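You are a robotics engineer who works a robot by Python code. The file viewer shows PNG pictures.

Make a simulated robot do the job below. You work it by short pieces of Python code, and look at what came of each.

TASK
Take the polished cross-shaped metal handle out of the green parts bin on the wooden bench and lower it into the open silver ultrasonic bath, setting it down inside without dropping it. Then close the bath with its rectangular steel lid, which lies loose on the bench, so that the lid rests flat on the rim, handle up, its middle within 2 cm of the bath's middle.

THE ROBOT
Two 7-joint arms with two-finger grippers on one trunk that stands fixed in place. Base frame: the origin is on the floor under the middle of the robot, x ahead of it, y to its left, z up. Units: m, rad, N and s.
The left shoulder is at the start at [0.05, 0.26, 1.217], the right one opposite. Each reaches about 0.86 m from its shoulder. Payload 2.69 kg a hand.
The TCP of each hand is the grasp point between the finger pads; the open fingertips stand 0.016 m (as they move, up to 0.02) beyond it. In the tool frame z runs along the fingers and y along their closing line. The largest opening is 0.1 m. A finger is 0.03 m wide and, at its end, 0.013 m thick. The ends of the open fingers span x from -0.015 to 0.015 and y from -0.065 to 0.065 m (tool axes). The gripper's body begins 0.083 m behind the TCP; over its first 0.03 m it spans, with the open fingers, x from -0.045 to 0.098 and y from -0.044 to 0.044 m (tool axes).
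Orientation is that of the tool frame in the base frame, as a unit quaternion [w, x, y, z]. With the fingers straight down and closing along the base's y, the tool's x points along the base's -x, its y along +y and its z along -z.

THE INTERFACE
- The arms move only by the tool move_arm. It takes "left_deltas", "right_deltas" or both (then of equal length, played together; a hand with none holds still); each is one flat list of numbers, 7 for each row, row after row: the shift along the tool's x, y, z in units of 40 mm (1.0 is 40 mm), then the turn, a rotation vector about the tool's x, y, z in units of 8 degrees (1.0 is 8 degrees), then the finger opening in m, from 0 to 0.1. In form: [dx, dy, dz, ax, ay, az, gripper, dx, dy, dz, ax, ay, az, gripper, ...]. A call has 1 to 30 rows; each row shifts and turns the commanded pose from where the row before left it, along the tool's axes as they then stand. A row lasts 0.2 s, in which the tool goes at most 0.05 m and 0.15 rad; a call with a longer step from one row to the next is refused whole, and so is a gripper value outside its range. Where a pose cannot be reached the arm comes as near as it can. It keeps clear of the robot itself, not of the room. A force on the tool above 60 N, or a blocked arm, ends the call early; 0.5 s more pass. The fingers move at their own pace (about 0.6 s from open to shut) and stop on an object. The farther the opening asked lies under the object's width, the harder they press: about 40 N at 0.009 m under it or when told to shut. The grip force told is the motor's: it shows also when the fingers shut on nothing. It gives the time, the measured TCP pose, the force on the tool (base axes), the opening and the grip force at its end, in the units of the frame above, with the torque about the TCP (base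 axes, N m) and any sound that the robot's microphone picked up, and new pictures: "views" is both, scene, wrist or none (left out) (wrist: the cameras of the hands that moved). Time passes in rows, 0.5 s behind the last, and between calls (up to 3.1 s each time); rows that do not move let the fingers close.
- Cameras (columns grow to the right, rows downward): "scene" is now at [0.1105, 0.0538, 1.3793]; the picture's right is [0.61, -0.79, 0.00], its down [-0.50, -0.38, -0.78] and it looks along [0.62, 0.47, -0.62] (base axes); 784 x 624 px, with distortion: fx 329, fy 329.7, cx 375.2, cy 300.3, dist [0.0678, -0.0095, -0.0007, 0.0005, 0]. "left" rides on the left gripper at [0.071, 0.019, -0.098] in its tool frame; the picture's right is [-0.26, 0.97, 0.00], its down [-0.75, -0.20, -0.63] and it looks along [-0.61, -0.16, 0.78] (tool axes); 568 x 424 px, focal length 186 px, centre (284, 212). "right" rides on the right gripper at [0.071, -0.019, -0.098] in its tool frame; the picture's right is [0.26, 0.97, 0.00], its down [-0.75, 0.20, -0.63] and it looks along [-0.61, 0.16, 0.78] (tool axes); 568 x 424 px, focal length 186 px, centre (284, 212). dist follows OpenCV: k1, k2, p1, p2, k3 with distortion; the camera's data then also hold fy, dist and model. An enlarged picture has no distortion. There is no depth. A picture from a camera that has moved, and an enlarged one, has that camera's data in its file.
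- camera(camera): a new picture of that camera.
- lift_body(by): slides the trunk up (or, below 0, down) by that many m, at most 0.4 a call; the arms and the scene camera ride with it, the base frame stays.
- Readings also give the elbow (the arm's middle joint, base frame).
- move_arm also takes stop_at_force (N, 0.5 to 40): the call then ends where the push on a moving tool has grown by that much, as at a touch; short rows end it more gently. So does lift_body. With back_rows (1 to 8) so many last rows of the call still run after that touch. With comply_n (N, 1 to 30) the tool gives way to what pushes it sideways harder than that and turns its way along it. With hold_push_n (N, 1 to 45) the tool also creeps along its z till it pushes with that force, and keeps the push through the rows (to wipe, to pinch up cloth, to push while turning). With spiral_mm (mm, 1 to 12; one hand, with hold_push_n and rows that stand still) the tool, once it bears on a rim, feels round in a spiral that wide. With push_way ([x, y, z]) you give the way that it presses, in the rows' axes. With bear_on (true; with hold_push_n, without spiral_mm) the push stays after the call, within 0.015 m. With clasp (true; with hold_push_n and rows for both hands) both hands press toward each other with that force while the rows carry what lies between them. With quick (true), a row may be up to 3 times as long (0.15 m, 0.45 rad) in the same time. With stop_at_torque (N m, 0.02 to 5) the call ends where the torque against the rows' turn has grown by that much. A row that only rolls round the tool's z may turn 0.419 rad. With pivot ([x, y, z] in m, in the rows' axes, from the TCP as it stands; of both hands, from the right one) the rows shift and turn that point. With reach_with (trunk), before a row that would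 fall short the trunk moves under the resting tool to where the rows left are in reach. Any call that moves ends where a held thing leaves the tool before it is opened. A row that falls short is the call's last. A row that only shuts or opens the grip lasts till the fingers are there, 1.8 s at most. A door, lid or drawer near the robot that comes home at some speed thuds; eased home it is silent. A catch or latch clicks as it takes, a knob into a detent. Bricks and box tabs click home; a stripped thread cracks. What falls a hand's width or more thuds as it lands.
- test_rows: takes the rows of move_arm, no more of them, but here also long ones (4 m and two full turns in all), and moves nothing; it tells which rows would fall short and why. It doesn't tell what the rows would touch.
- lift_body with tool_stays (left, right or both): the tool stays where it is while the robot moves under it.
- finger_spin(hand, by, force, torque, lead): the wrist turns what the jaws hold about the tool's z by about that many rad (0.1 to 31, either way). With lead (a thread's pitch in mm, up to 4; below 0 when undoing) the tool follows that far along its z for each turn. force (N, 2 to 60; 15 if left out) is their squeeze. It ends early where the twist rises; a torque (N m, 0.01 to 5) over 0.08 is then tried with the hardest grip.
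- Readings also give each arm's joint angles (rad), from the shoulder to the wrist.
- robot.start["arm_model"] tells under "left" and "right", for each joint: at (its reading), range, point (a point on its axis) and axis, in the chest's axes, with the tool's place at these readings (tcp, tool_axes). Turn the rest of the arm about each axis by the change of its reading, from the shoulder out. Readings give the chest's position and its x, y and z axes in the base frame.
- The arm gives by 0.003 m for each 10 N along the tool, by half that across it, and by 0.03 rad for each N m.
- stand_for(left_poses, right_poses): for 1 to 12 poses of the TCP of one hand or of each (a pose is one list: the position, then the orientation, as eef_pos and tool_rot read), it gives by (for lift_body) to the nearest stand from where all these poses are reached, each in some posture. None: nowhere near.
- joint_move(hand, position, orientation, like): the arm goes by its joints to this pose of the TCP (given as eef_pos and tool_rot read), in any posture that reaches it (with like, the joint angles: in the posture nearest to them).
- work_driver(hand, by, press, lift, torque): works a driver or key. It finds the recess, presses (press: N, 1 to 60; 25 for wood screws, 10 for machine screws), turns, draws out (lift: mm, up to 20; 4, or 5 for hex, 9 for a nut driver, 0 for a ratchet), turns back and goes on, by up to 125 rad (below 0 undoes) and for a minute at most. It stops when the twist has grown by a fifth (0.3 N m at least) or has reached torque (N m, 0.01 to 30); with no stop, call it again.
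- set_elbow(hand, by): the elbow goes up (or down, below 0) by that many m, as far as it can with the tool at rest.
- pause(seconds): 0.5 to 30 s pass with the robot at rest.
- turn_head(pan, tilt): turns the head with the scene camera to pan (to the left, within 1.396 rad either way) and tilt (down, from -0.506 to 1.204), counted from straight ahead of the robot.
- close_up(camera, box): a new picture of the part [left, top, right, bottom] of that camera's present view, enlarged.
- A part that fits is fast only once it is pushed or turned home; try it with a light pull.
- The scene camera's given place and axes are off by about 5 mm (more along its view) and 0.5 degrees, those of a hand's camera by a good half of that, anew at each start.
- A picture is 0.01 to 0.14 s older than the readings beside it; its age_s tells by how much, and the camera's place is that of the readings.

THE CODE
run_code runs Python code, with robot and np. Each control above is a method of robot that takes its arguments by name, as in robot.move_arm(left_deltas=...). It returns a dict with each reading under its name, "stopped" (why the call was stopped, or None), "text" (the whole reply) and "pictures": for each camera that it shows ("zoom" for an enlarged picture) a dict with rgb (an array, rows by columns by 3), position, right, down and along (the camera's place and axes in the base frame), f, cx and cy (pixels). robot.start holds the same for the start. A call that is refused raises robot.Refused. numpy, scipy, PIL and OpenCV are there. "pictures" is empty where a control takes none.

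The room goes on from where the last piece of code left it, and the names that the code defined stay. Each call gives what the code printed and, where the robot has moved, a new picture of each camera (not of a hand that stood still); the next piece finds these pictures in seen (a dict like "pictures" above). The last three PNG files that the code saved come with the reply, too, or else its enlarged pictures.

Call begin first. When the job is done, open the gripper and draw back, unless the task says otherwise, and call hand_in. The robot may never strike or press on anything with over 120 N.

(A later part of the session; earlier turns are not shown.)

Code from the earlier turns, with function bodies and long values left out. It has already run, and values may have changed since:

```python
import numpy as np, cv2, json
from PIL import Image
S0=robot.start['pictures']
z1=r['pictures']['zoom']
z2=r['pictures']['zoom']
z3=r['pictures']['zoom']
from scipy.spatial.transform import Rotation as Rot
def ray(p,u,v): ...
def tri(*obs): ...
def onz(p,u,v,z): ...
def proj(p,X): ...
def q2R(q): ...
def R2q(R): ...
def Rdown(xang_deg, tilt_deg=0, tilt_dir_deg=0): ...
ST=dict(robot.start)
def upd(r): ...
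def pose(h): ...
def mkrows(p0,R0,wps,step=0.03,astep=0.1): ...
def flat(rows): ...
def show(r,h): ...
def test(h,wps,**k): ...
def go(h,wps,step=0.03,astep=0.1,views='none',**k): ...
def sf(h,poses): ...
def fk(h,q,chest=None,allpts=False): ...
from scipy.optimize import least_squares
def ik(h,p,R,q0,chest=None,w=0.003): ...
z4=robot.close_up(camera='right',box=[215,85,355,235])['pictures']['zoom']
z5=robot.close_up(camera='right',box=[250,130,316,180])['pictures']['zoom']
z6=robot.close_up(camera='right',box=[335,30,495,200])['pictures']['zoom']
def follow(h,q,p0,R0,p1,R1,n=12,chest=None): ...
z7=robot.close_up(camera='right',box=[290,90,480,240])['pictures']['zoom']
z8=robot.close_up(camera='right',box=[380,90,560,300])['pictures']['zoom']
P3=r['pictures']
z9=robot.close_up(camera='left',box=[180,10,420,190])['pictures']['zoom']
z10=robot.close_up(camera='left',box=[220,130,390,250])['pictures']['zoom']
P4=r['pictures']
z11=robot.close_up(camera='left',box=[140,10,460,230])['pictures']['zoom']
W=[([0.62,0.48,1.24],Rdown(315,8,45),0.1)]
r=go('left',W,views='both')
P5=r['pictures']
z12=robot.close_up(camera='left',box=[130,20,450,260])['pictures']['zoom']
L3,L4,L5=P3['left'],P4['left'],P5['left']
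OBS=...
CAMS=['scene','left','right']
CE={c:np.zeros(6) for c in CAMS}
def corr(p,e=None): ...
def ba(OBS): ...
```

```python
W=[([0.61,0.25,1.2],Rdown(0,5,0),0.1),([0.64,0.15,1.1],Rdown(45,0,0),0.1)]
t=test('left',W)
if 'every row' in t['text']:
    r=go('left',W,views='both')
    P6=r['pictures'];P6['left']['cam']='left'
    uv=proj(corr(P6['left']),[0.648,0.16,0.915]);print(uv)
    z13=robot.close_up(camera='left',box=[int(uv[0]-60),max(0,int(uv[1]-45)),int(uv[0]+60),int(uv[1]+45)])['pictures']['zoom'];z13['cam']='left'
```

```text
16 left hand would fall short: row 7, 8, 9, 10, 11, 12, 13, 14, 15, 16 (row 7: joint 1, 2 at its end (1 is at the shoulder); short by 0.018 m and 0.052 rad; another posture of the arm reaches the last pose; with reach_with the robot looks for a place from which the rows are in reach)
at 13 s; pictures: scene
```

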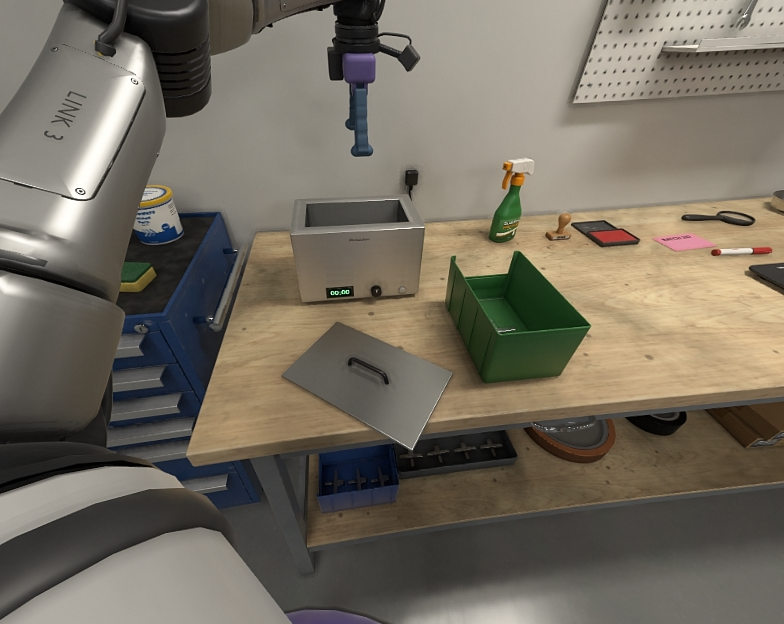

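```python
qc=np.array(ST['left_joint angles'])
targets={'binhi':([0.64,0.15,1.1],Rdown(45)),'bin':([0.655,0.165,0.93],Rdown(45)),'bathhi':([0.62,0.51,1.16],Rdown(314,3,45)),'bath':([0.62,0.51,1.0],Rdown(314,3,45)),'lid':([0.412,0.30,0.94],Rdown(276,8,6))}
for seed in ([1.6,0.5,-1.5,0.9,0.5,1.4,0],[1.6,0.5,-1.5,0.9,-1.0,1.4,0],[1.6,0.5,-1.5,0.9,1.4,-1.4,0]):
    print(seed)
    for n,(p,R) in targets.items():
        q,e,ea=ik('left',np.array(p),R,seed);print(' ',n,q,round(e,4),round(ea,4),fk('left',q,allpts=True)[2][3])
```

```text
[1.6, 0.5, -1.5, 0.9, 0.5, 1.4, 0]
  binhi [ 2.0788  0.0464 -2.5656  0.8653 -0.5336  1.3352  1.1915] 0.0 0.0002 [0.3465 0.2654 1.363 ]
  bin [ 1.7527  0.0481 -2.5656  0.7632 -0.6475  1.1193  1.1744] 0.0001 0.0003 [0.3777 0.2659 1.2603]
  bathhi [ 2.0967  0.6016 -2.4891  0.6385 -0.8805  1.554  -0.9595] 0.0 0.0001 [0.2991 0.4377 1.3433]
  bath [ 1.8936  0.6817 -2.4863  0.8178 -0.914   1.2352 -0.8812] 0.0 0.0002 [0.3052 0.4594 1.2857]
  lid [ 1.6578  1.133  -1.9222  2.152  -1.8238  1.2663 -0.4022] 0.0001 0.0004 [0.2068 0.5519 1.2238]
[1.6, 0.5, -1.5, 0.9, -1.0, 1.4, 0]
  binhi [ 1.8349  0.2262 -1.8503  0.8652 -1.2345  1.5759  1.389 ] 0.0 0.0002 [0.366  0.3163 1.2967]
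  bin [ 1.555   0.201  -1.896   0.7632 -1.34    1.3345  1.3228] 0.0 0.0002 [0.377  0.3083 1.2054]
  bathhi [ 1.9066  0.701  -1.8085  0.6393 -1.4385  1.7247 -0.8845] 0.0001 0.0002 [0.3014 0.459  1.2997]
  bath [ 1.646   0.8004 -1.8     0.8184 -1.4499  1.4425 -0.7937] 0.0 0.0001 [0.2934 0.4842 1.2308]
  lid [ 1.5241  1.1487 -1.7676  2.1522 -1.8499  1.3236 -0.4182] 0.0001 0.0002 [0.2026 0.5539 1.2059]
[1.6, 0.5, -1.5, 0.9, 1.4, -1.4, 0]
  binhi [ 1.6768  0.2401 -1.4702  0.866   1.568  -1.733  -1.7249] 0.0001 0.0003 [0.3732 0.3201 1.2533]
  bin [ 1.4318  0.2202 -1.5589  0.7645  1.4897 -1.46   -1.8078] 0.0001 0.0003 [0.3733 0.3136 1.172 ]
  bathhi [ 1.7831  0.7037 -1.4364  0.6352  1.4112 -1.8223  2.2535] 0.0001 0.0003 [0.3078 0.4594 1.2753]
  bath [ 1.5005  0.8049 -1.4561  0.8161  1.4543 -1.5473  2.3468] 0.0001 0.0003 [0.2926 0.485  1.2022]
  lid [ 1.2742  1.154  -1.4806  2.1522  1.2451 -1.4235  2.6915] 0.0001 0.0004 [0.1956 0.5546 1.1743]
at 13 s; pictures: none, as the robot has not moved
```

```python
p0,R0=pose('left')
for pA in ([0.33,0.52,1.3],[0.3,0.45,1.3],[0.35,0.45,1.28]):
    RA=Rdown(315,0,0)
    qa,e,ea=follow('left',qc,p0,R0,pA,RA)
    qb,e2,ea2=ik('left',np.array(pA),RA,[1.8,1.0,-1.6,1.8,-1.4,1.7,-0.6])
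    print(pA,qa,e,qb,e2)
    for t in np.linspace(0,1,7):
        p,R,P=fk('left',qa+(qb-qa)*t,allpts=True);print('   ',p,R[:,2],P[3])
print(onz(corr(dict(S0['scene'],cam='scene')),145,195,1.0))
```

```text
[0.33, 0.52, 1.3] [ 0.1591  2.0003  0.3299  1.6158 -1.0759  2.0062 -0.5903] 4.792467839508361e-08 [ 2.9671  1.179  -2.4803  1.5461 -1.1504  2.0071 -0.547 ] 0.044648062875526105
    [0.33 0.52 1.3 ] [ 0.  0. -1.] [0.0459 0.5582 1.3614]
    [0.3007 0.563  1.2561] [ 0.0427 -0.1769 -0.9833] [0.0117 0.5776 1.3035]
    [0.3112 0.5618 1.2089] [ 0.0495 -0.3316 -0.9421] [0.0219 0.5887 1.2498]
    [0.3462 0.532  1.1882] [ 0.0122 -0.3959 -0.9182] [0.0613 0.5912 1.2263]
    [0.3792 0.4989 1.2009] [-0.0282 -0.3412 -0.9396] [0.1022 0.5863 1.2435]
    [0.3918 0.4873 1.2383] [-0.0279 -0.1894 -0.9815] [0.117  0.5757 1.2924]
    [0.3725 0.511  1.2897] [ 0.0084 -0.0051 -1.    ] [0.0893 0.5612 1.3494]
[0.3, 0.45, 1.3] [ 0.2275  1.9925  0.3908  1.8393 -0.9469  2.0062 -0.3376] 6.515955213465355e-08 [ 2.9671  1.2246 -2.3321  1.8288 -1.0243  2.0071 -0.2213] 0.045718856219170205
    [0.3  0.45 1.3 ] [ 0.  0. -1.] [0.0359 0.5589 1.3594]
    [0.281  0.4858 1.2695] [ 0.042  -0.1691 -0.9847] [0.0058 0.5771 1.3026]
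    [0.2896 0.4856 1.2369] [ 0.0511 -0.3135 -0.9482] [0.0165 0.588  1.2513]
    [0.3147 0.4604 1.2226] [ 0.0215 -0.3739 -0.9272] [0.0536 0.5913 1.2283]
    [0.3377 0.4298 1.2304] [-0.0115 -0.3258 -0.9454] [0.0923 0.5878 1.2424]
    [0.3471 0.4142 1.2537] [-0.0103 -0.1877 -0.9822] [0.1079 0.579  1.286 ]
    [0.337  0.4273 1.2856] [ 0.0225 -0.0157 -0.9996] [0.0853 0.5664 1.3381]
[0.35, 0.45, 1.28] [-0.1567  1.9404  0.7177  1.7616 -1.0632  1.995  -0.3185] 5.680255984423063e-09 [ 2.9575  1.2112 -2.3867  1.7611 -1.0716  2.0071 -0.3109] 0.00015671195458239734
    [0.35 0.45 1.28] [ 0. -0. -1.] [0.0854 0.5639 1.3444]
    [0.3179 0.4981 1.2584] [ 0.032  -0.1286 -0.9912] [0.0382 0.5798 1.3032]
    [0.3152 0.5046 1.2245] [ 0.0415 -0.2743 -0.9608] [0.0347 0.589  1.2541]
    [0.3363 0.4792 1.2065] [ 0.0127 -0.3506 -0.9364] [0.0652 0.591  1.2279]
    [0.3592 0.4458 1.2146] [-0.025  -0.3113 -0.95  ] [0.1027 0.5864 1.2407]
    [0.3668 0.4305 1.2422] [-0.0287 -0.1711 -0.9848] [0.1167 0.5771 1.2866]
    [0.3501 0.4499 1.28  ] [ 0.0001 -0.     -1.    ] [0.0878 0.565  1.341 ]
[0.4822 1.1874 1.    ]
at 13 s; pictures: none, as the robot has not moved
```

```python
W=[([0.37,0.44,1.27],Rdown(315,5,20),0.1)]
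t=test('left',W)
r=go('left',W)
pB=np.array([0.42,0.36,1.2]);RB=Rdown(330,8,10)
qb,e2,ea2=ik('left',pB,RB,[1.9,1.0,-1.8,1.8,-1.4,1.6,-0.3]);print(qb,e2)
qa=np.array(ST['left_joint angles'])
for t in np.linspace(0,1,7):
    p,R,P=fk('left',qa+(qb-qa)*t,allpts=True);print('   ',p,R[:,2],P[3])
r=upd(robot.joint_move(hand='left',position=pB.tolist(),orientation=R2q(RB),like=qb.tolist()));show(r,'left')
```

```text
9 every row is in reach
stop: None | pos [0.3696, 0.4415, 1.2714] rot [-0.028, 0.923, -0.383, 0.034] F [0.1, 0.0, -0.6] M [-0.02, 0.0, 0.02] gap 0.1004 gf 0.1 q [-0.11, 1.976, 0.623, 1.805, -1.094, 1.855, -0.325] elbow [0.082, 0.5599, 1.3571] chest [-0.0, 0.0003, 1.2181]
[ 2.1612  1.1869 -1.6844  1.9408 -1.3168  1.811   0.2457] 2.3216130453325025e-05
    [0.37   0.4411 1.2708] [ 0.0842  0.0254 -0.9961] [0.0816 0.559  1.3563]
    [0.3475 0.4842 1.2443] [ 0.1148 -0.0622 -0.9914] [0.0438 0.5767 1.3136]
    [0.346  0.4906 1.2077] [ 0.1297 -0.1696 -0.9769] [0.0393 0.5874 1.265 ]
    [0.3643 0.4655 1.1799] [ 0.1226 -0.2459 -0.9615] [0.0645 0.5904 1.2294]
    [0.3896 0.4228 1.1709] [ 0.1037 -0.2486 -0.963 ] [0.1067 0.586  1.2209]
    [0.4096 0.3816 1.1794] [ 0.1017 -0.1564 -0.9824] [0.1476 0.5751 1.2446]
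    [0.42 0.36 1.2 ] [ 0.137   0.0241 -0.9903] [0.1691 0.5589 1.2953]
stop: None | pos [0.4196, 0.3602, 1.2007] rot [-0.028, 0.963, -0.261, 0.062] F [0.2, 0.7, -0.9] M [0.0, -0.02, 0.01] gap 0.1004 gf 0.2 q [2.229, 1.18, -1.759, 1.936, -1.297, 1.792, 0.234] elbow [0.1651, 0.5576, 1.3003] chest [-0.0003, 0.0004, 1.2162]
at 20 s; pictures: scene, left
```

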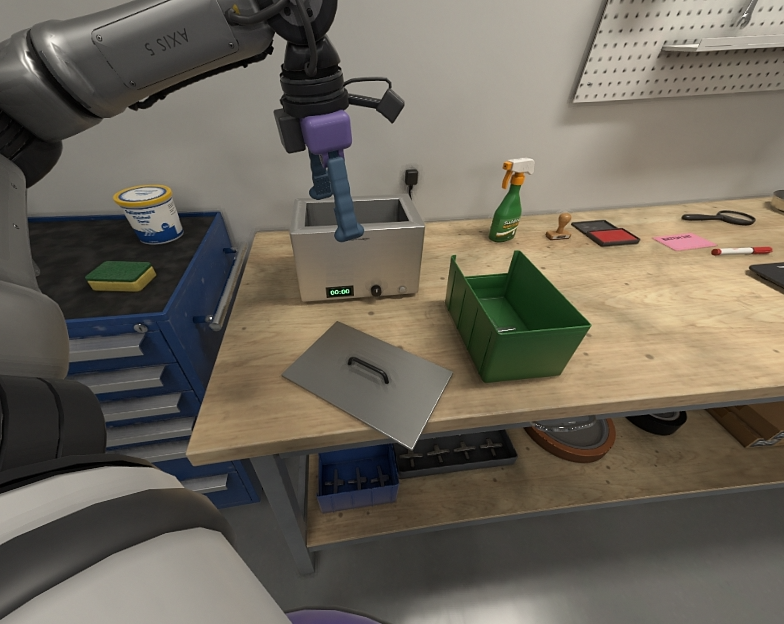

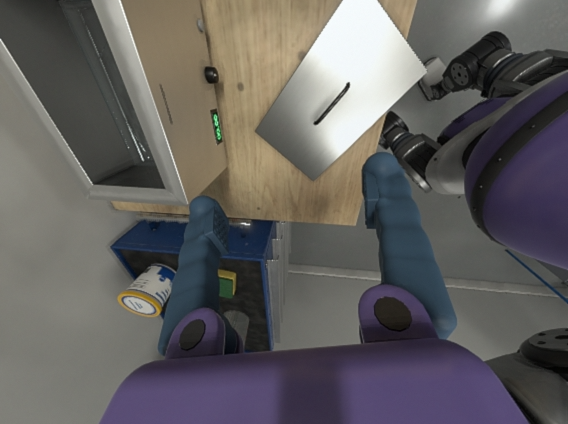

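```python
L7=seen['left'];L7['cam']='left'
def zoomat(cam,X,w=60,h=45,p=None):
    if p is None:
        p=robot.camera(camera=cam)['pictures'][cam]
    p['cam']=cam
    uv=proj(corr(p),X);H,Wd=p['rgb'].shape[:2]
    l=int(np.clip(uv[0]-w,0,Wd-2*w));t=int(np.clip(uv[1]-h,0,H-2*h))
    z=robot.close_up(camera=cam,box=[l,t,l+2*w,t+2*h])['pictures']['zoom'];z['cam']=cam;return z
z14=zoomat('left',[0.412,0.3,0.92],40,30,L7)
W=[([0.56,0.22,1.17],Rdown(15,3,0),0.1),([0.63,0.14,1.09],Rdown(45,0,0),0.1)]
t=test('left',W)
if 'every row' in t['text']:
    r=go('left',W,views='both')
    L6=r['pictures']['left']
    z13=zoomat('left',[0.648,0.16,0.915],80,60,L6)
```

```text
14 every row is in reach
stop: None | pos [0.6313, 0.1401, 1.0891] rot [-0.001, 0.923, 0.385, 0.001] F [0.5, 0.5, 0.0] M [0.02, 0.0, 0.01] gap 0.1004 gf 0.0 q [1.84, 0.232, -1.876, 0.925, -1.22, 1.543, 1.438] elbow [0.3642, 0.3178, 1.2957] chest [0.0004, -0.0011, 1.2165]
at 23 s; pictures: scene, left, 084_zoom.png, 087_zoom.png
```

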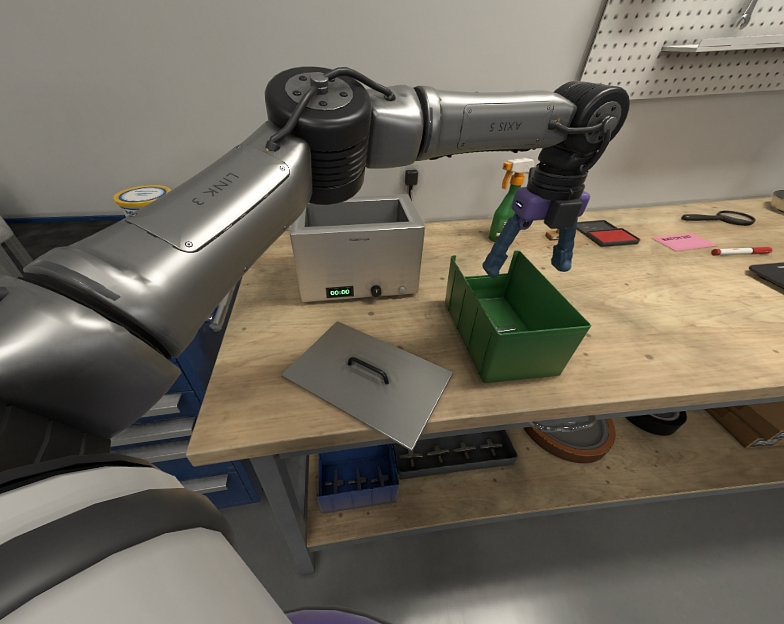

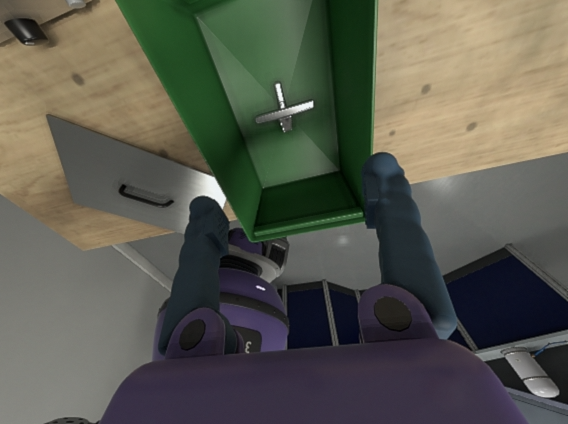

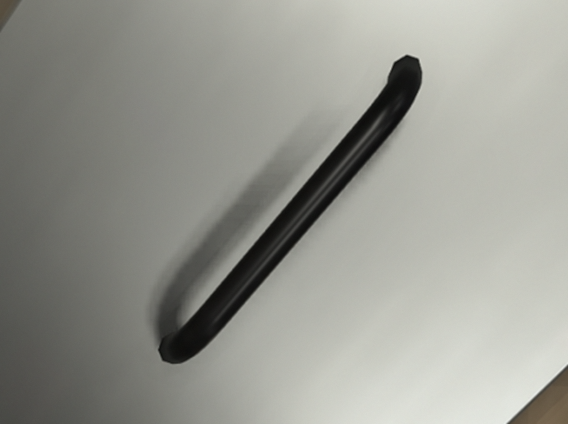

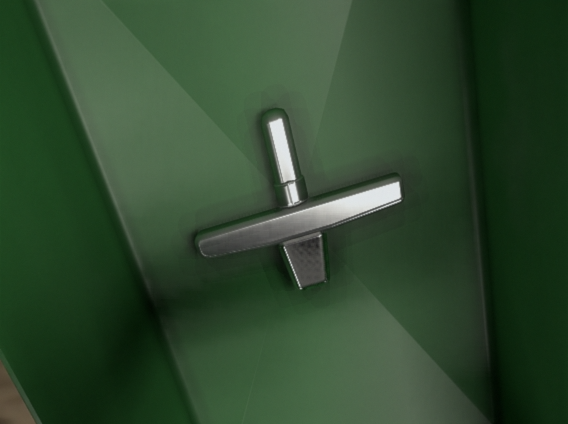

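```python
L6['cam']='left'
OBS.update({'barA':[(z5,430,226),(z13,200,247)],'barB':[(z5,143,197),(z13,401,190)],'hub':[(z5,293,131),(z13,313,286)],'stem':[(z5,279,303),(z13,274,116)],'mid':[(z5,289,209),(z13,301,219)]})
OBS['lidF']+= [(L7,255,131),(L6,47,114)]
OBS['lidL']+= [(L7,313,180)]
OBS['lidN']+= [(L7,427,71)]
X=ba(OBS)
for n,(u,v) in dict(hubL=(283,247),hubR=(324,235),hubtL=(301,289),hubtR=(327,282),stemL=(272,180),stemR=(302,174),bar_s=(297,207),bar_h=(304,233)).items(): print(n,onz(corr(z13),u,v,X['mid'][2]-0.002))
```

```text
scene [ 0.0024  0.0021  0.0014  0.0006 -0.0022  0.0032]
left [ 0.0019 -0.0038  0.0033 -0.0035 -0.0007 -0.0003]
right [ 0.0009  0.0055 -0.0043 -0.0003 -0.0015  0.0027]
inBR [0.7478 0.4684 1.083 ] [2.8, 0.8, 0.3, 0.6]
inBL [0.6006 0.621  1.0808] [3.5, 0.9, 0.9, 1.2]
inFL [0.5152 0.5383 1.0829] [0.5, 0.2, 0.3]
inFR [0.6629 0.3854 1.083 ] [2.7, 0.2, 0.1, 1.9]
flBR [0.748  0.4682 1.0001] [2.5, 0.5, 0.5]
flBL [0.6014 0.6207 0.9979] [0.8, 0.8, 1.0]
outFR [0.6643 0.3492 1.0802] [1.7, 0.5, 1.6, 0.3]
outFL [0.4776 0.5371 1.0814] [1.6, 1.3, 2.1, 1.2, 1.7]
lidN [0.343  0.1626 0.905 ] [1.1, 2.5, 0.5, 0.2, 0.4, 1.2]
lidR [0.5086 0.1792 0.9042] [1.1, 1.5, 1.1, 1.7, 0.2, 0.4, 0.6]
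lidF [0.4811 0.4365 0.9066] [0.5, 1.1, 1.4, 1.0, 0.6, 1.0, 2.3, 0.6, 0.7, 1.1]
lidL [0.316  0.4198 0.9056] [0.8, 1.8, 1.2, 0.9, 0.1, 0.4, 1.1]
binNL [0.5186 0.1254 1.0245] [1.2, 0.9, 2.2, 0.8, 1.5, 0.3, 1.0]
binNR [0.6221 0.0228 1.0241] [0.9, 0.8, 0.9, 2.7, 0.3]
binFR [0.7833 0.1879 1.0233] [0.9, 0.5, 0.6, 1.0, 0.7]
binFL [0.6831 0.2855 1.0265] [0.3, 1.7, 2.3, 1.0, 2.6]
knot [0.5503 0.3977 0.9025] [0.9, 0.7, 0.7, 1.7]
barA [0.6226 0.1827 0.9166] [0.3, 0.1]
barB [0.6765 0.1278 0.9185] [0.4, 0.1]
hub [0.6323 0.1382 0.9175] [2.4, 0.6]
stem [0.6726 0.1781 0.9155] [0.9, 0.2]
mid [0.6499 0.1545 0.9168] [4.3, 0.9]
hubL [0.638  0.1552 0.9148]
hubR [0.6495 0.1437 0.9148]
hubtL [0.6282 0.1415 0.9148]
hubtR [0.6356 0.1339 0.9148]
stemL [0.6555 0.1695 0.9148]
stemR [0.6625 0.161  0.9148]
bar_s [0.6525 0.1573 0.9148]
bar_h [0.6463 0.1507 0.9148]
at 23 s; pictures: none, as the robot has not moved
```

```python
Rg=Rdown(44.7)
r=go('left',[([0.655,0.16,1.09],Rg,0.012)]+[([0.655,0.16,1.09],Rg,0.012)]*3,views='both')
a=zoomat('scene',[0.655,0.16,1.105],35,28)
b=robot.close_up(camera='left',box=[220,130,360,250])['pictures']['zoom']
c=zoomat('right',[0.655,0.16,1.11],30,23)
```

```text
stop: None | pos [0.6568, 0.1618, 1.0906] rot [0.003, 0.925, 0.381, -0.001] F [-0.1, 0.2, -0.2] M [0.04, 0.01, 0.0] gap 0.0121 gf 0.0 q [1.81, 0.197, -1.873, 0.756, -1.222, 1.569, 1.306] elbow [0.3711, 0.3067, 1.2879] chest [0.0007, -0.0014, 1.2165]
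at 24 s; pictures: scene, left, 091_zoom.png, 092_zoom.png, 094_zoom.png
```

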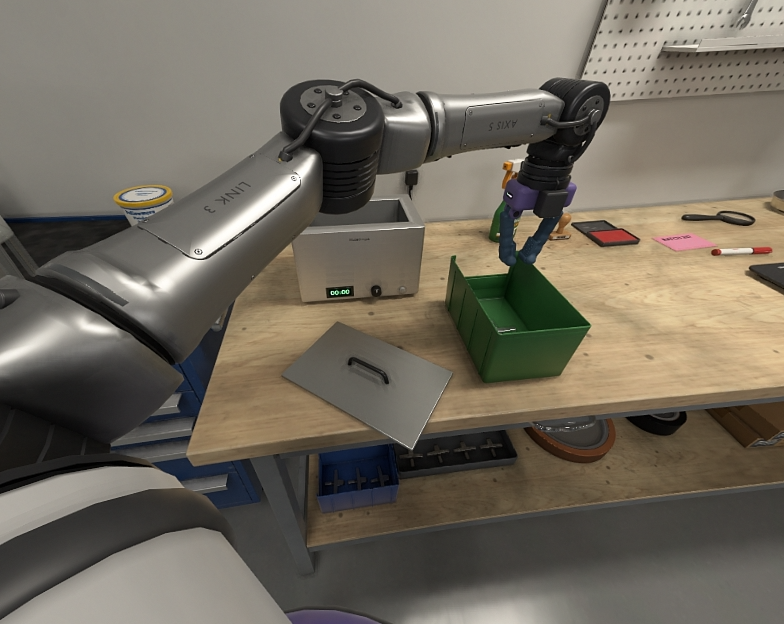

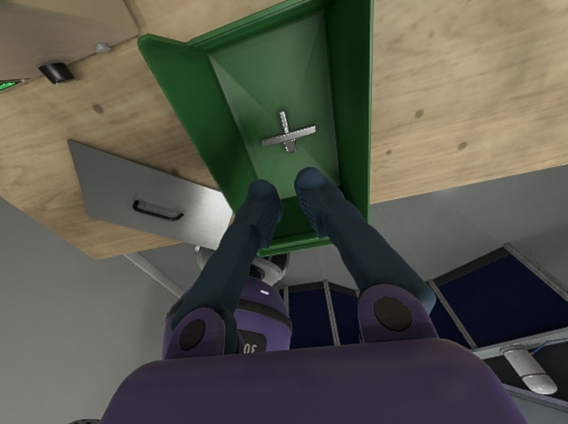

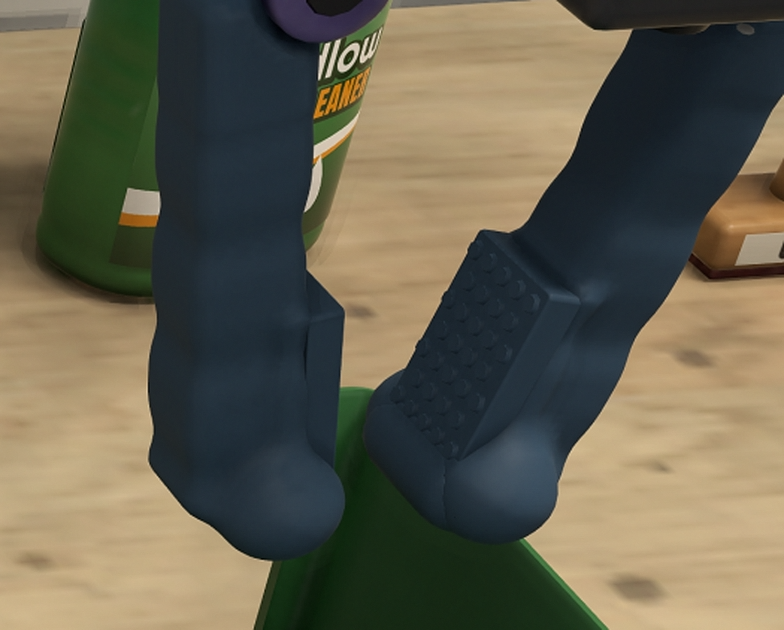

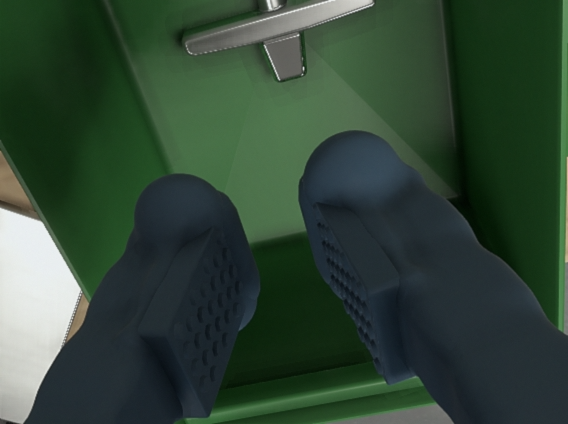

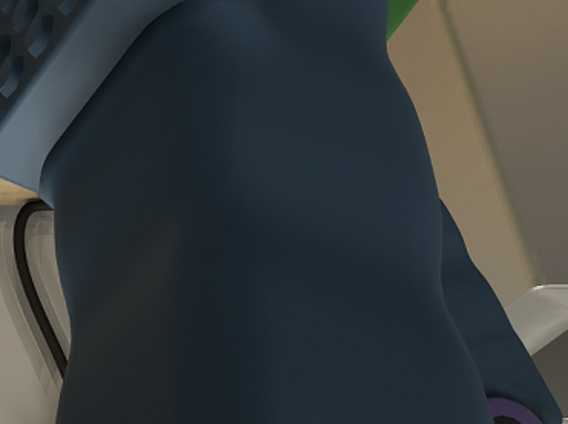

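```python
L8=seen['left'];L8['cam']='left'
u=np.array([np.cos(np.radians(44.7)),np.sin(np.radians(44.7)),0]);C=np.array([0.6495,0.155,0.917])
G=C-0.022*u
r=go('left',[([G[0],G[1],1.07],Rg,0.028),([G[0],G[1],1.02],Rg,0.028)],step=0.02)
r=go('left',[([G[0],G[1],0.97],Rg,0.028)],step=0.01,stop_at_force=6,views='both')
L9=r['pictures']['left']
z15=zoomat('left',C,100,75,L9)
for n in ('barA','barB','hub','stem'): print(n,proj(corr(z15),X[n]))
```

```text
stop: None | pos [0.6331, 0.1407, 1.0194] rot [-0.004, 0.925, 0.38, 0.002] F [0.5, -0.4, 0.4] M [-0.03, 0.01, 0.0] gap 0.0283 gf 0.0 q [1.74, 0.236, -1.925, 0.953, -1.258, 1.419, 1.447] elbow [0.3722, 0.3185, 1.2675] chest [-0.0, -0.0005, 1.2187]
stop: None | pos [0.6338, 0.1368, 0.9692] rot [0.0, 0.925, 0.381, 0.0] F [-0.8, 0.1, 0.0] M [-0.03, 0.03, 0.01] gap 0.0283 gf 0.0 q [1.658, 0.223, -1.941, 0.934, -1.288, 1.344, 1.443] elbow [0.3761, 0.3159, 1.2414] chest [-0.0001, -0.0006, 1.2187]
barA [161.1142 246.4236]
barB [418.4461 179.8649]
hub [305.2522 289.0717]
stem [248.8232  87.8211]
at 28 s; pictures: scene, left, 098_zoom.png
```

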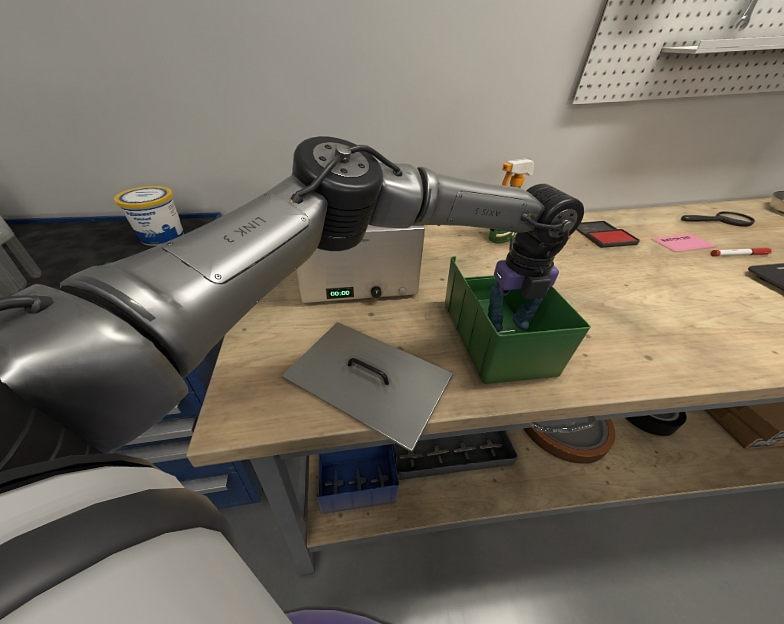

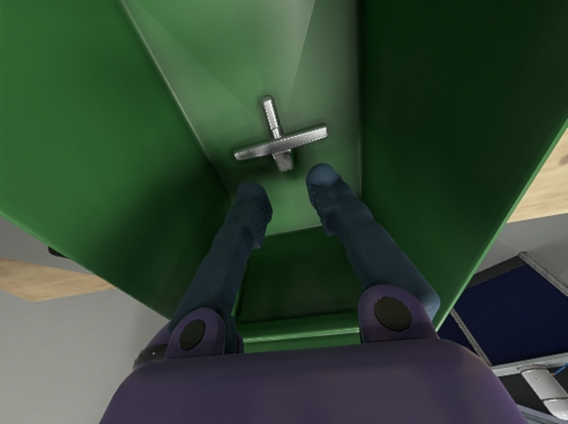

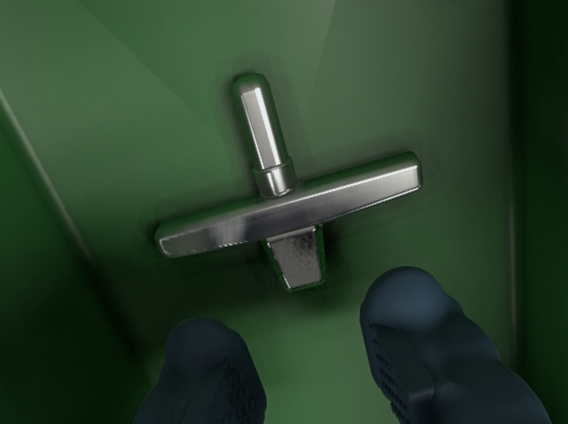

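```python
def rel(h,d,g,n=1,**k):
    p,R=pose(h);row=list(R.T@np.array(d)/n/0.04)+[0,0,0,g]
    r=upd(robot.move_arm(**{h+'_deltas':flat([row]*n)},**k));show(r,h);return r
r=rel('left',[0.0002,0.002,-0.028],0.028,7,stop_at_force=4,views='wrist')
L10=r['pictures']['left']
z16=zoomat('left',C,80,60,L10)
p,R=pose('left')
def mark(z,pts,name):
    im=np.ascontiguousarray(z['rgb']).copy()
    for Xp in pts:
        uv=proj(corr(z),Xp);cv2.circle(im,(int(round(uv[0])),int(round(uv[1]))),3,(255,0,0),-1)
    Image.fromarray(im).save(name)
mark(z16,[X[n] for n in ('barA','barB','hub','stem')]+[p+R@[0.0085,s*0.0205,0.013] for s in(-1,1)]+[p+R@[0.0085,s*0.0205,0.013]+[0,0,-0.017] for s in(-1,1)],'m.png')
print('cross in tool',R.T@(C-p))
```

```text
stop: None | pos [0.6342, 0.1391, 0.9421] rot [0.0, 0.925, 0.381, 0.0] F [-0.6, 0.5, -0.4] M [-0.01, 0.0, 0.04] gap 0.0283 gf 0.0 q [1.611, 0.215, -1.951, 0.911, -1.306, 1.306, 1.435] elbow [0.3751, 0.3111, 1.2296] chest [-0.0, -0.0006, 1.2187]
cross in tool [ 0.0221 -0.0005  0.0251]
at 30 s; pictures: scene, left, m.png
```

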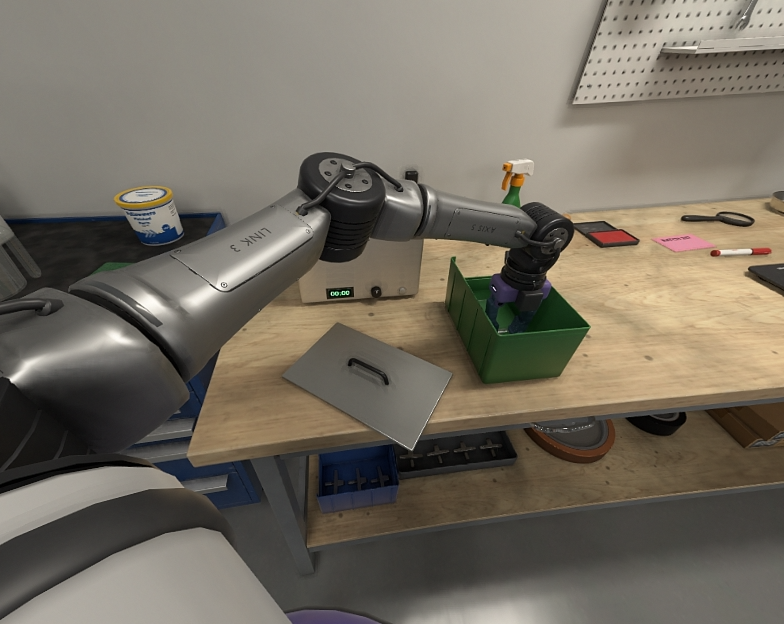

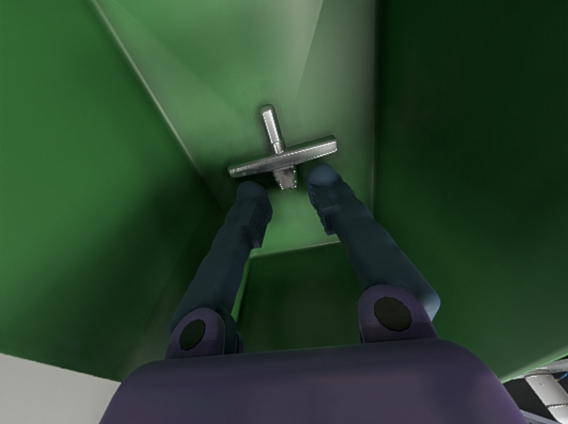

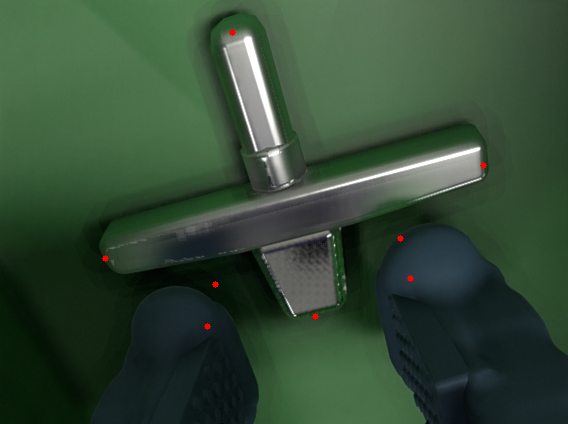

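```python
r=rel('left',[0,0,-0.022],0.028,24,stop_at_force=2.5,views='wrist')
print(r['text'])
z17=zoomat('left',C,80,60,r['pictures']['left'])
```

```text
stop: stopped in row 24 (left hand): the force on the tool changed by as much as was asked; the commanded pose now lies on the row's line, as far along as the tool got | pos [0.6344, 0.1402, 0.9228] rot [0.0, 0.925, 0.381, 0.0] F [0.0, -0.2, 0.4] M [-0.03, 0.0, 0.0] gap 0.0283 gf 0.0 q [1.581, 0.211, -1.958, 0.899, -1.316, 1.279, 1.429] elbow [0.3777, 0.3126, 1.2158] chest [-0.0002, -0.0006, 1.2186]
clock: 35.4
left_eef_pos: [0.6344, 0.1402, 0.9228]
left_tool_rot: [0.0, 0.925, 0.381, 0.0]
left_contact_force: [0.0, -0.2, 0.4]
left_moment: [-0.03, 0.0, 0.0]
left_finger_gap: 0.0283
left_finger_force: 0.0
left_joint angles: [1.581, 0.211, -1.958, 0.899, -1.316, 1.279, 1.429]
left_elbow: [0.3777, 0.3126, 1.2158]
right_eef_pos: [0.5493, -0.2001, 1.2013]
right_tool_rot: [0.122, -0.217, 0.967, 0.05]
right_contact_force: [1.0, 1.0, -0.1]
right_moment: [0.02, -0.02, 0.0]
right_finger_gap: 0.0999
right_finger_force: 0.1
right_joint angles: [2.262, 0.648, -2.033, 1.559, -1.084, 1.314, -2.791]
right_elbow: [0.2656, -0.4449, 1.3879]
left joints allow a turn about the tool's z of: [4.363, -1.571]
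trunk travel left (down, up): [-0.277, 0.045]
chest position: [-0.0002, -0.0006, 1.2186]
chest axes: [[1.0, 0.0, 0.0001], [0.0, 1.0, 0.0], [-0.0001, 0.0, 1.0]]
head pan, tilt: [0.653, 0.672]
stopped in row 24 (left hand): the force on the tool changed by as much as was asked; the commanded pose now lies on the row's line, as far along as the tool got
at 35 s; pictures: scene, left, 104_zoom.png
```

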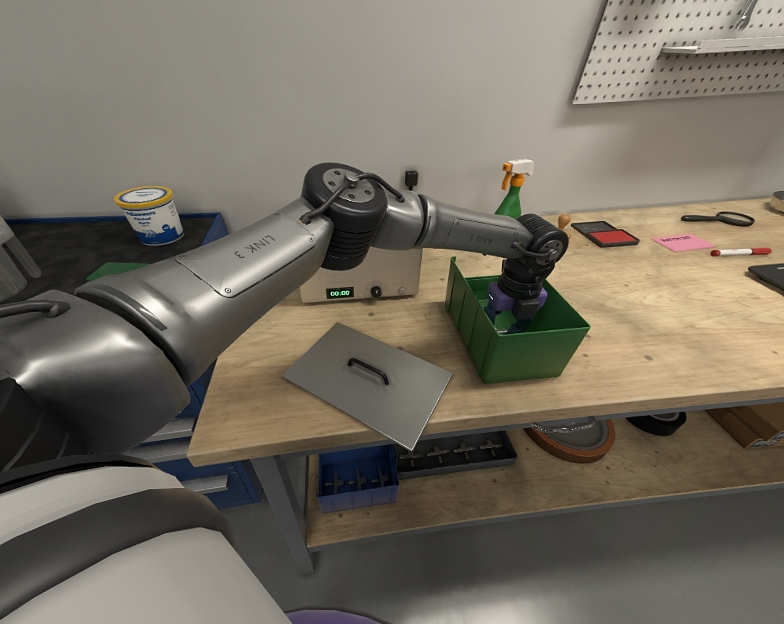

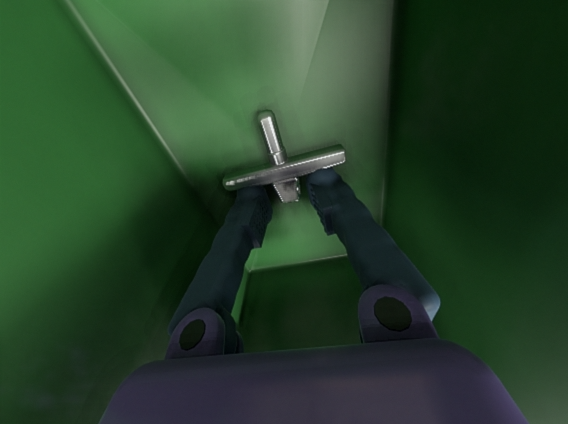

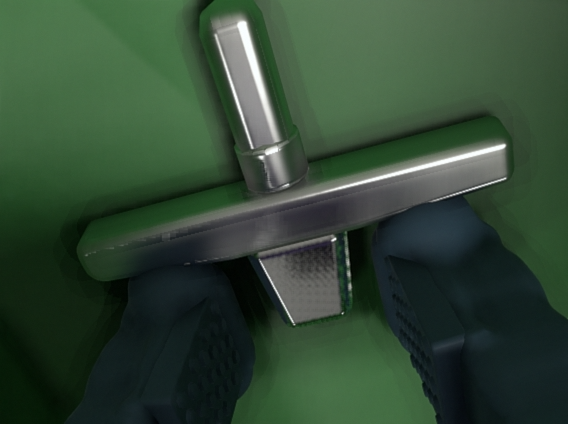

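```python
r=rel('left',[0,0,0],0.018,2)
r=rel('left',[0,0,0],0.005,4,views='wrist')
z18=zoomat('left',C,80,60,r['pictures']['left'])
r=upd(robot.pause(seconds=1));show(r,'left');F0=np.array(r['left_contact_force'])
```

```text
stop: None | pos [0.6344, 0.1402, 0.9227] rot [0.0, 0.925, 0.381, 0.0] F [0.8, 0.4, -0.1] M [0.0, 0.0, -0.03] gap 0.0182 gf 0.0 q [1.581, 0.211, -1.958, 0.899, -1.316, 1.279, 1.429] elbow [0.3777, 0.3126, 1.2158] chest [-0.0001, -0.0006, 1.2187]
stop: None | pos [0.6345, 0.1403, 0.9226] rot [0.0, 0.925, 0.381, 0.0] F [-0.2, 0.3, -0.3] M [-0.01, 0.02, -0.04] gap 0.0171 gf 39.9 q [1.581, 0.211, -1.958, 0.899, -1.316, 1.279, 1.429] elbow [0.3777, 0.3126, 1.2158] chest [-0.0001, -0.0006, 1.2187]
stop: None | pos [0.6345, 0.1403, 0.9226] rot [0.0, 0.925, 0.381, 0.0] F [0.5, 0.4, -0.5] M [-0.02, -0.01, 0.01] gap 0.0171 gf 40.2 q [1.581, 0.211, -1.958, 0.899, -1.316, 1.279, 1.429] elbow [0.3777, 0.3126, 1.2158] chest [-0.0001, -0.0006, 1.2187]
at 39 s; pictures: scene, left, 108_zoom.png
```

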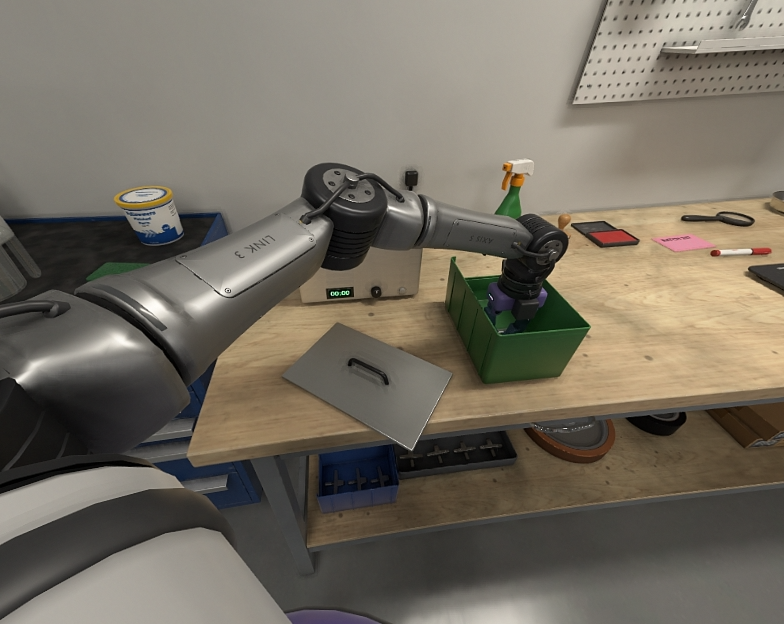

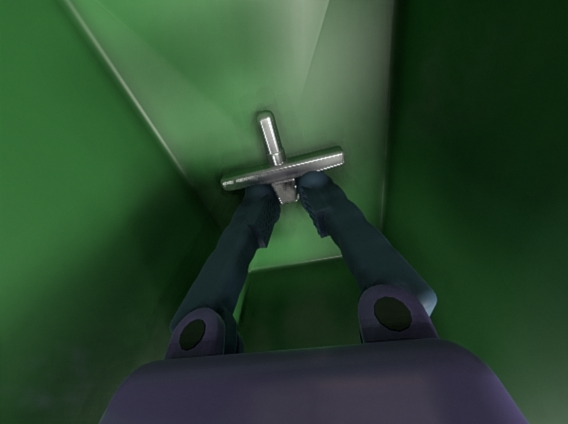

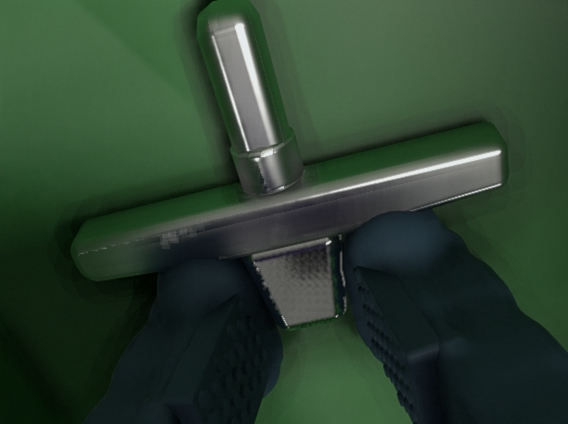

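```python
r=rel('left',[0,0,0.012],0.005,6,views='wrist')
r=upd(robot.pause(seconds=3));show(r,'left')
z19=robot.close_up(camera='left',box=[200,108,360,228])['pictures']['zoom']
```

```text
stop: None | pos [0.6344, 0.1401, 0.9359] rot [0.0, 0.925, 0.381, 0.0] F [0.5, 0.3, -0.4] M [0.02, 0.04, 0.04] gap 0.0171 gf 39.8 q [1.602, 0.216, -1.951, 0.911, -1.311, 1.297, 1.435] elbow [0.3738, 0.311, 1.2196] chest [-0.0, -0.0006, 1.2187]
stop: None | pos [0.6344, 0.1401, 0.9356] rot [0.0, 0.925, 0.381, 0.0] F [1.2, 0.4, -1.7] M [-0.03, 0.03, 0.0] gap 0.0171 gf 39.9 q [1.6, 0.216, -1.951, 0.911, -1.311, 1.297, 1.435] elbow [0.3738, 0.311, 1.2196] chest [-0.0, -0.0006, 1.2187]
at 43 s; pictures: scene, left, 113_zoom.png
```

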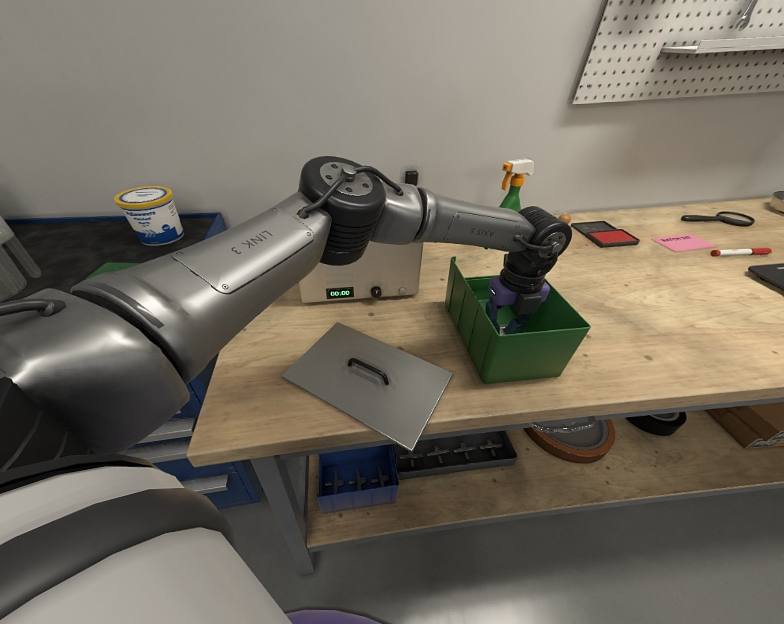

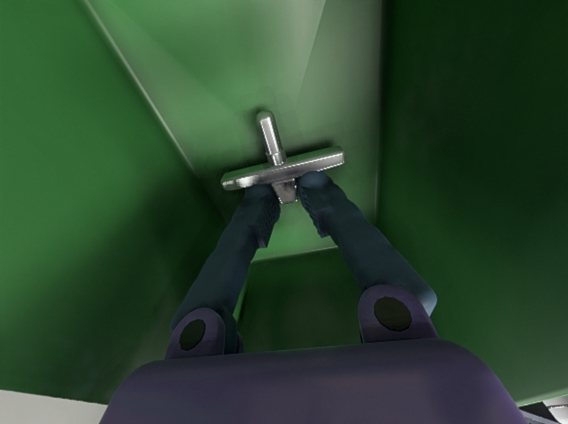

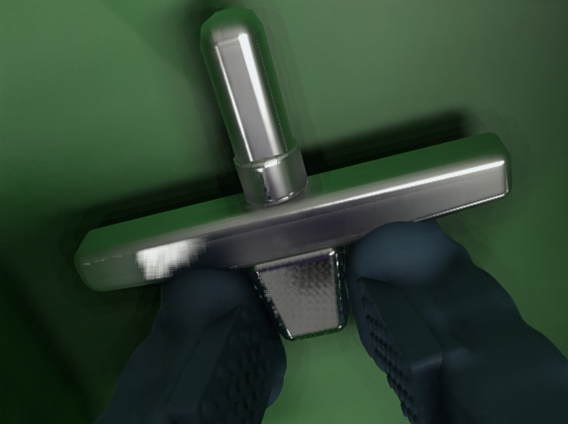

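```python
BC=np.mean([X[n] for n in('inBR','inBL','inFL','inFR')],0)
ax=(X['inBR']+X['inFR']-X['inBL']-X['inFL']);ax[2]=0;ax/=np.linalg.norm(ax);hb=np.degrees(np.arctan2(ax[1],ax[0]));print(BC,hb)
T=BC-0.025*ax
p,R=pose('left')
W=[([p[0],p[1],1.08],Rg,0.005),([0.62,0.19,1.15],Rdown(35),0.005),([0.61,0.36,1.16],Rdown(0),0.005),([T[0],T[1],1.145],Rdown(hb),0.005)]
t=test('left',W+[([T[0],T[1],0.97],Rdown(hb),0.005)])
if 'every row' in t['text']:
    r=go('left',W,step=0.018,astep=0.07,views='both')
    L11=r['pictures']['left'];L11['cam']='left'
```

```text
[0.6316 0.5033 1.0824] -46.01321769126028
30 every row is in reach
stop: None | pos [0.6141, 0.523, 1.1405] rot [0.001, 0.921, -0.389, 0.002] F [-0.1, 0.5, -0.6] M [0.01, -0.02, 0.01] gap 0.0171 gf 39.4 q [1.864, 0.702, -1.808, 0.571, -1.408, 1.733, -0.944] elbow [0.304, 0.4593, 1.2922] chest [0.0001, -0.0005, 1.219]
at 51 s; pictures: scene, left
```

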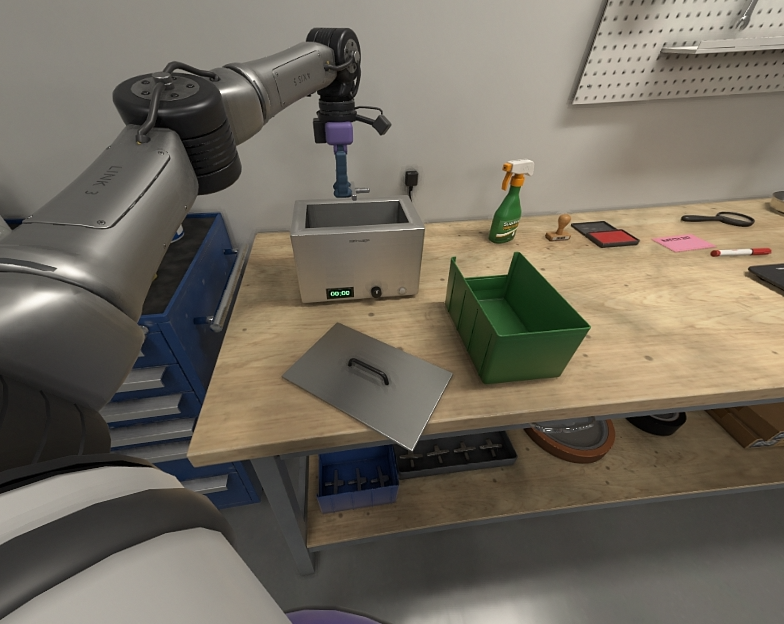

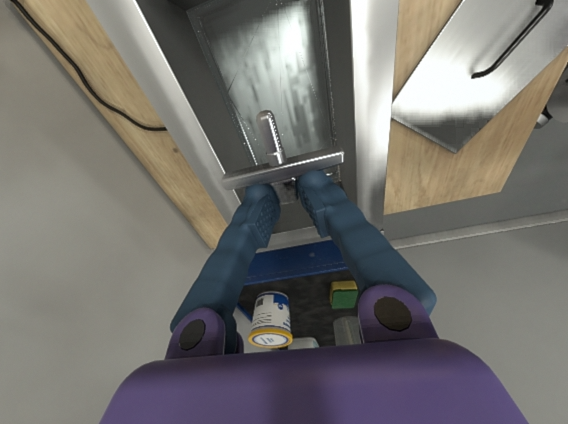

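```python
p,R=pose('left');nb=np.array([-ax[1],ax[0],0])
print('TCP in bath axes',(p-BC)@ax,(p-BC)@nb)
for uv in [(134,0),(222,170),(350,0),(356,150)]:
    q_=onz(corr(L11),*uv,1.082);print(uv,(q_-BC)@ax,(q_-BC)@nb)
r=rel('left',[0,-0.001,-0.10],0.005,20,stop_at_force=4,views='both')
```

```text
TCP in bath axes -0.02637076027699044 0.0010953548997310724
(134, 0) 0.09600157825508052 0.06120717153473601
(222, 170) -0.012880842370257177 0.061401829701719424
(350, 0) 0.06387278876156419 -0.05758705152974093
(356, 150) -0.025902244135379587 -0.058535256934457915
stop: None | pos [0.6133, 0.5228, 1.0437] rot [0.0, 0.921, -0.388, 0.002] F [0.1, 0.6, -1.5] M [0.03, 0.0, -0.01] gap 0.0171 gf 40.1 q [1.709, 0.789, -1.798, 0.73, -1.407, 1.557, -0.869] elbow [0.2942, 0.4787, 1.2494] chest [-0.0, -0.0004, 1.219]
at 56 s; pictures: scene, left
```

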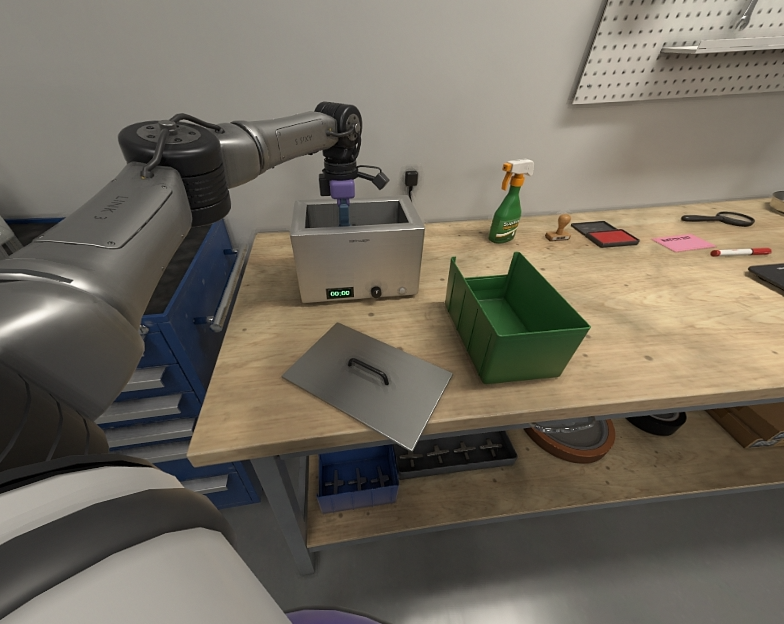

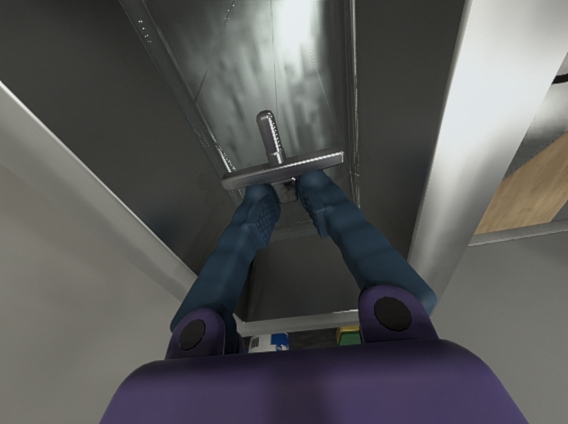

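```python
r=rel('left',[0,0,-0.045],0.005,30,stop_at_force=2.5,views='both')
```

```text
stop: None | pos [0.613, 0.5213, 0.9993] rot [0.001, 0.921, -0.389, 0.0] F [-1.3, 0.0, -1.0] M [0.03, 0.01, -0.03] gap 0.0171 gf 40.2 q [1.655, 0.787, -1.852, 0.738, -1.363, 1.464, -0.867] elbow [0.2958, 0.4787, 1.233] chest [0.0013, -0.0001, 1.218]
at 62 s; pictures: scene, left
```

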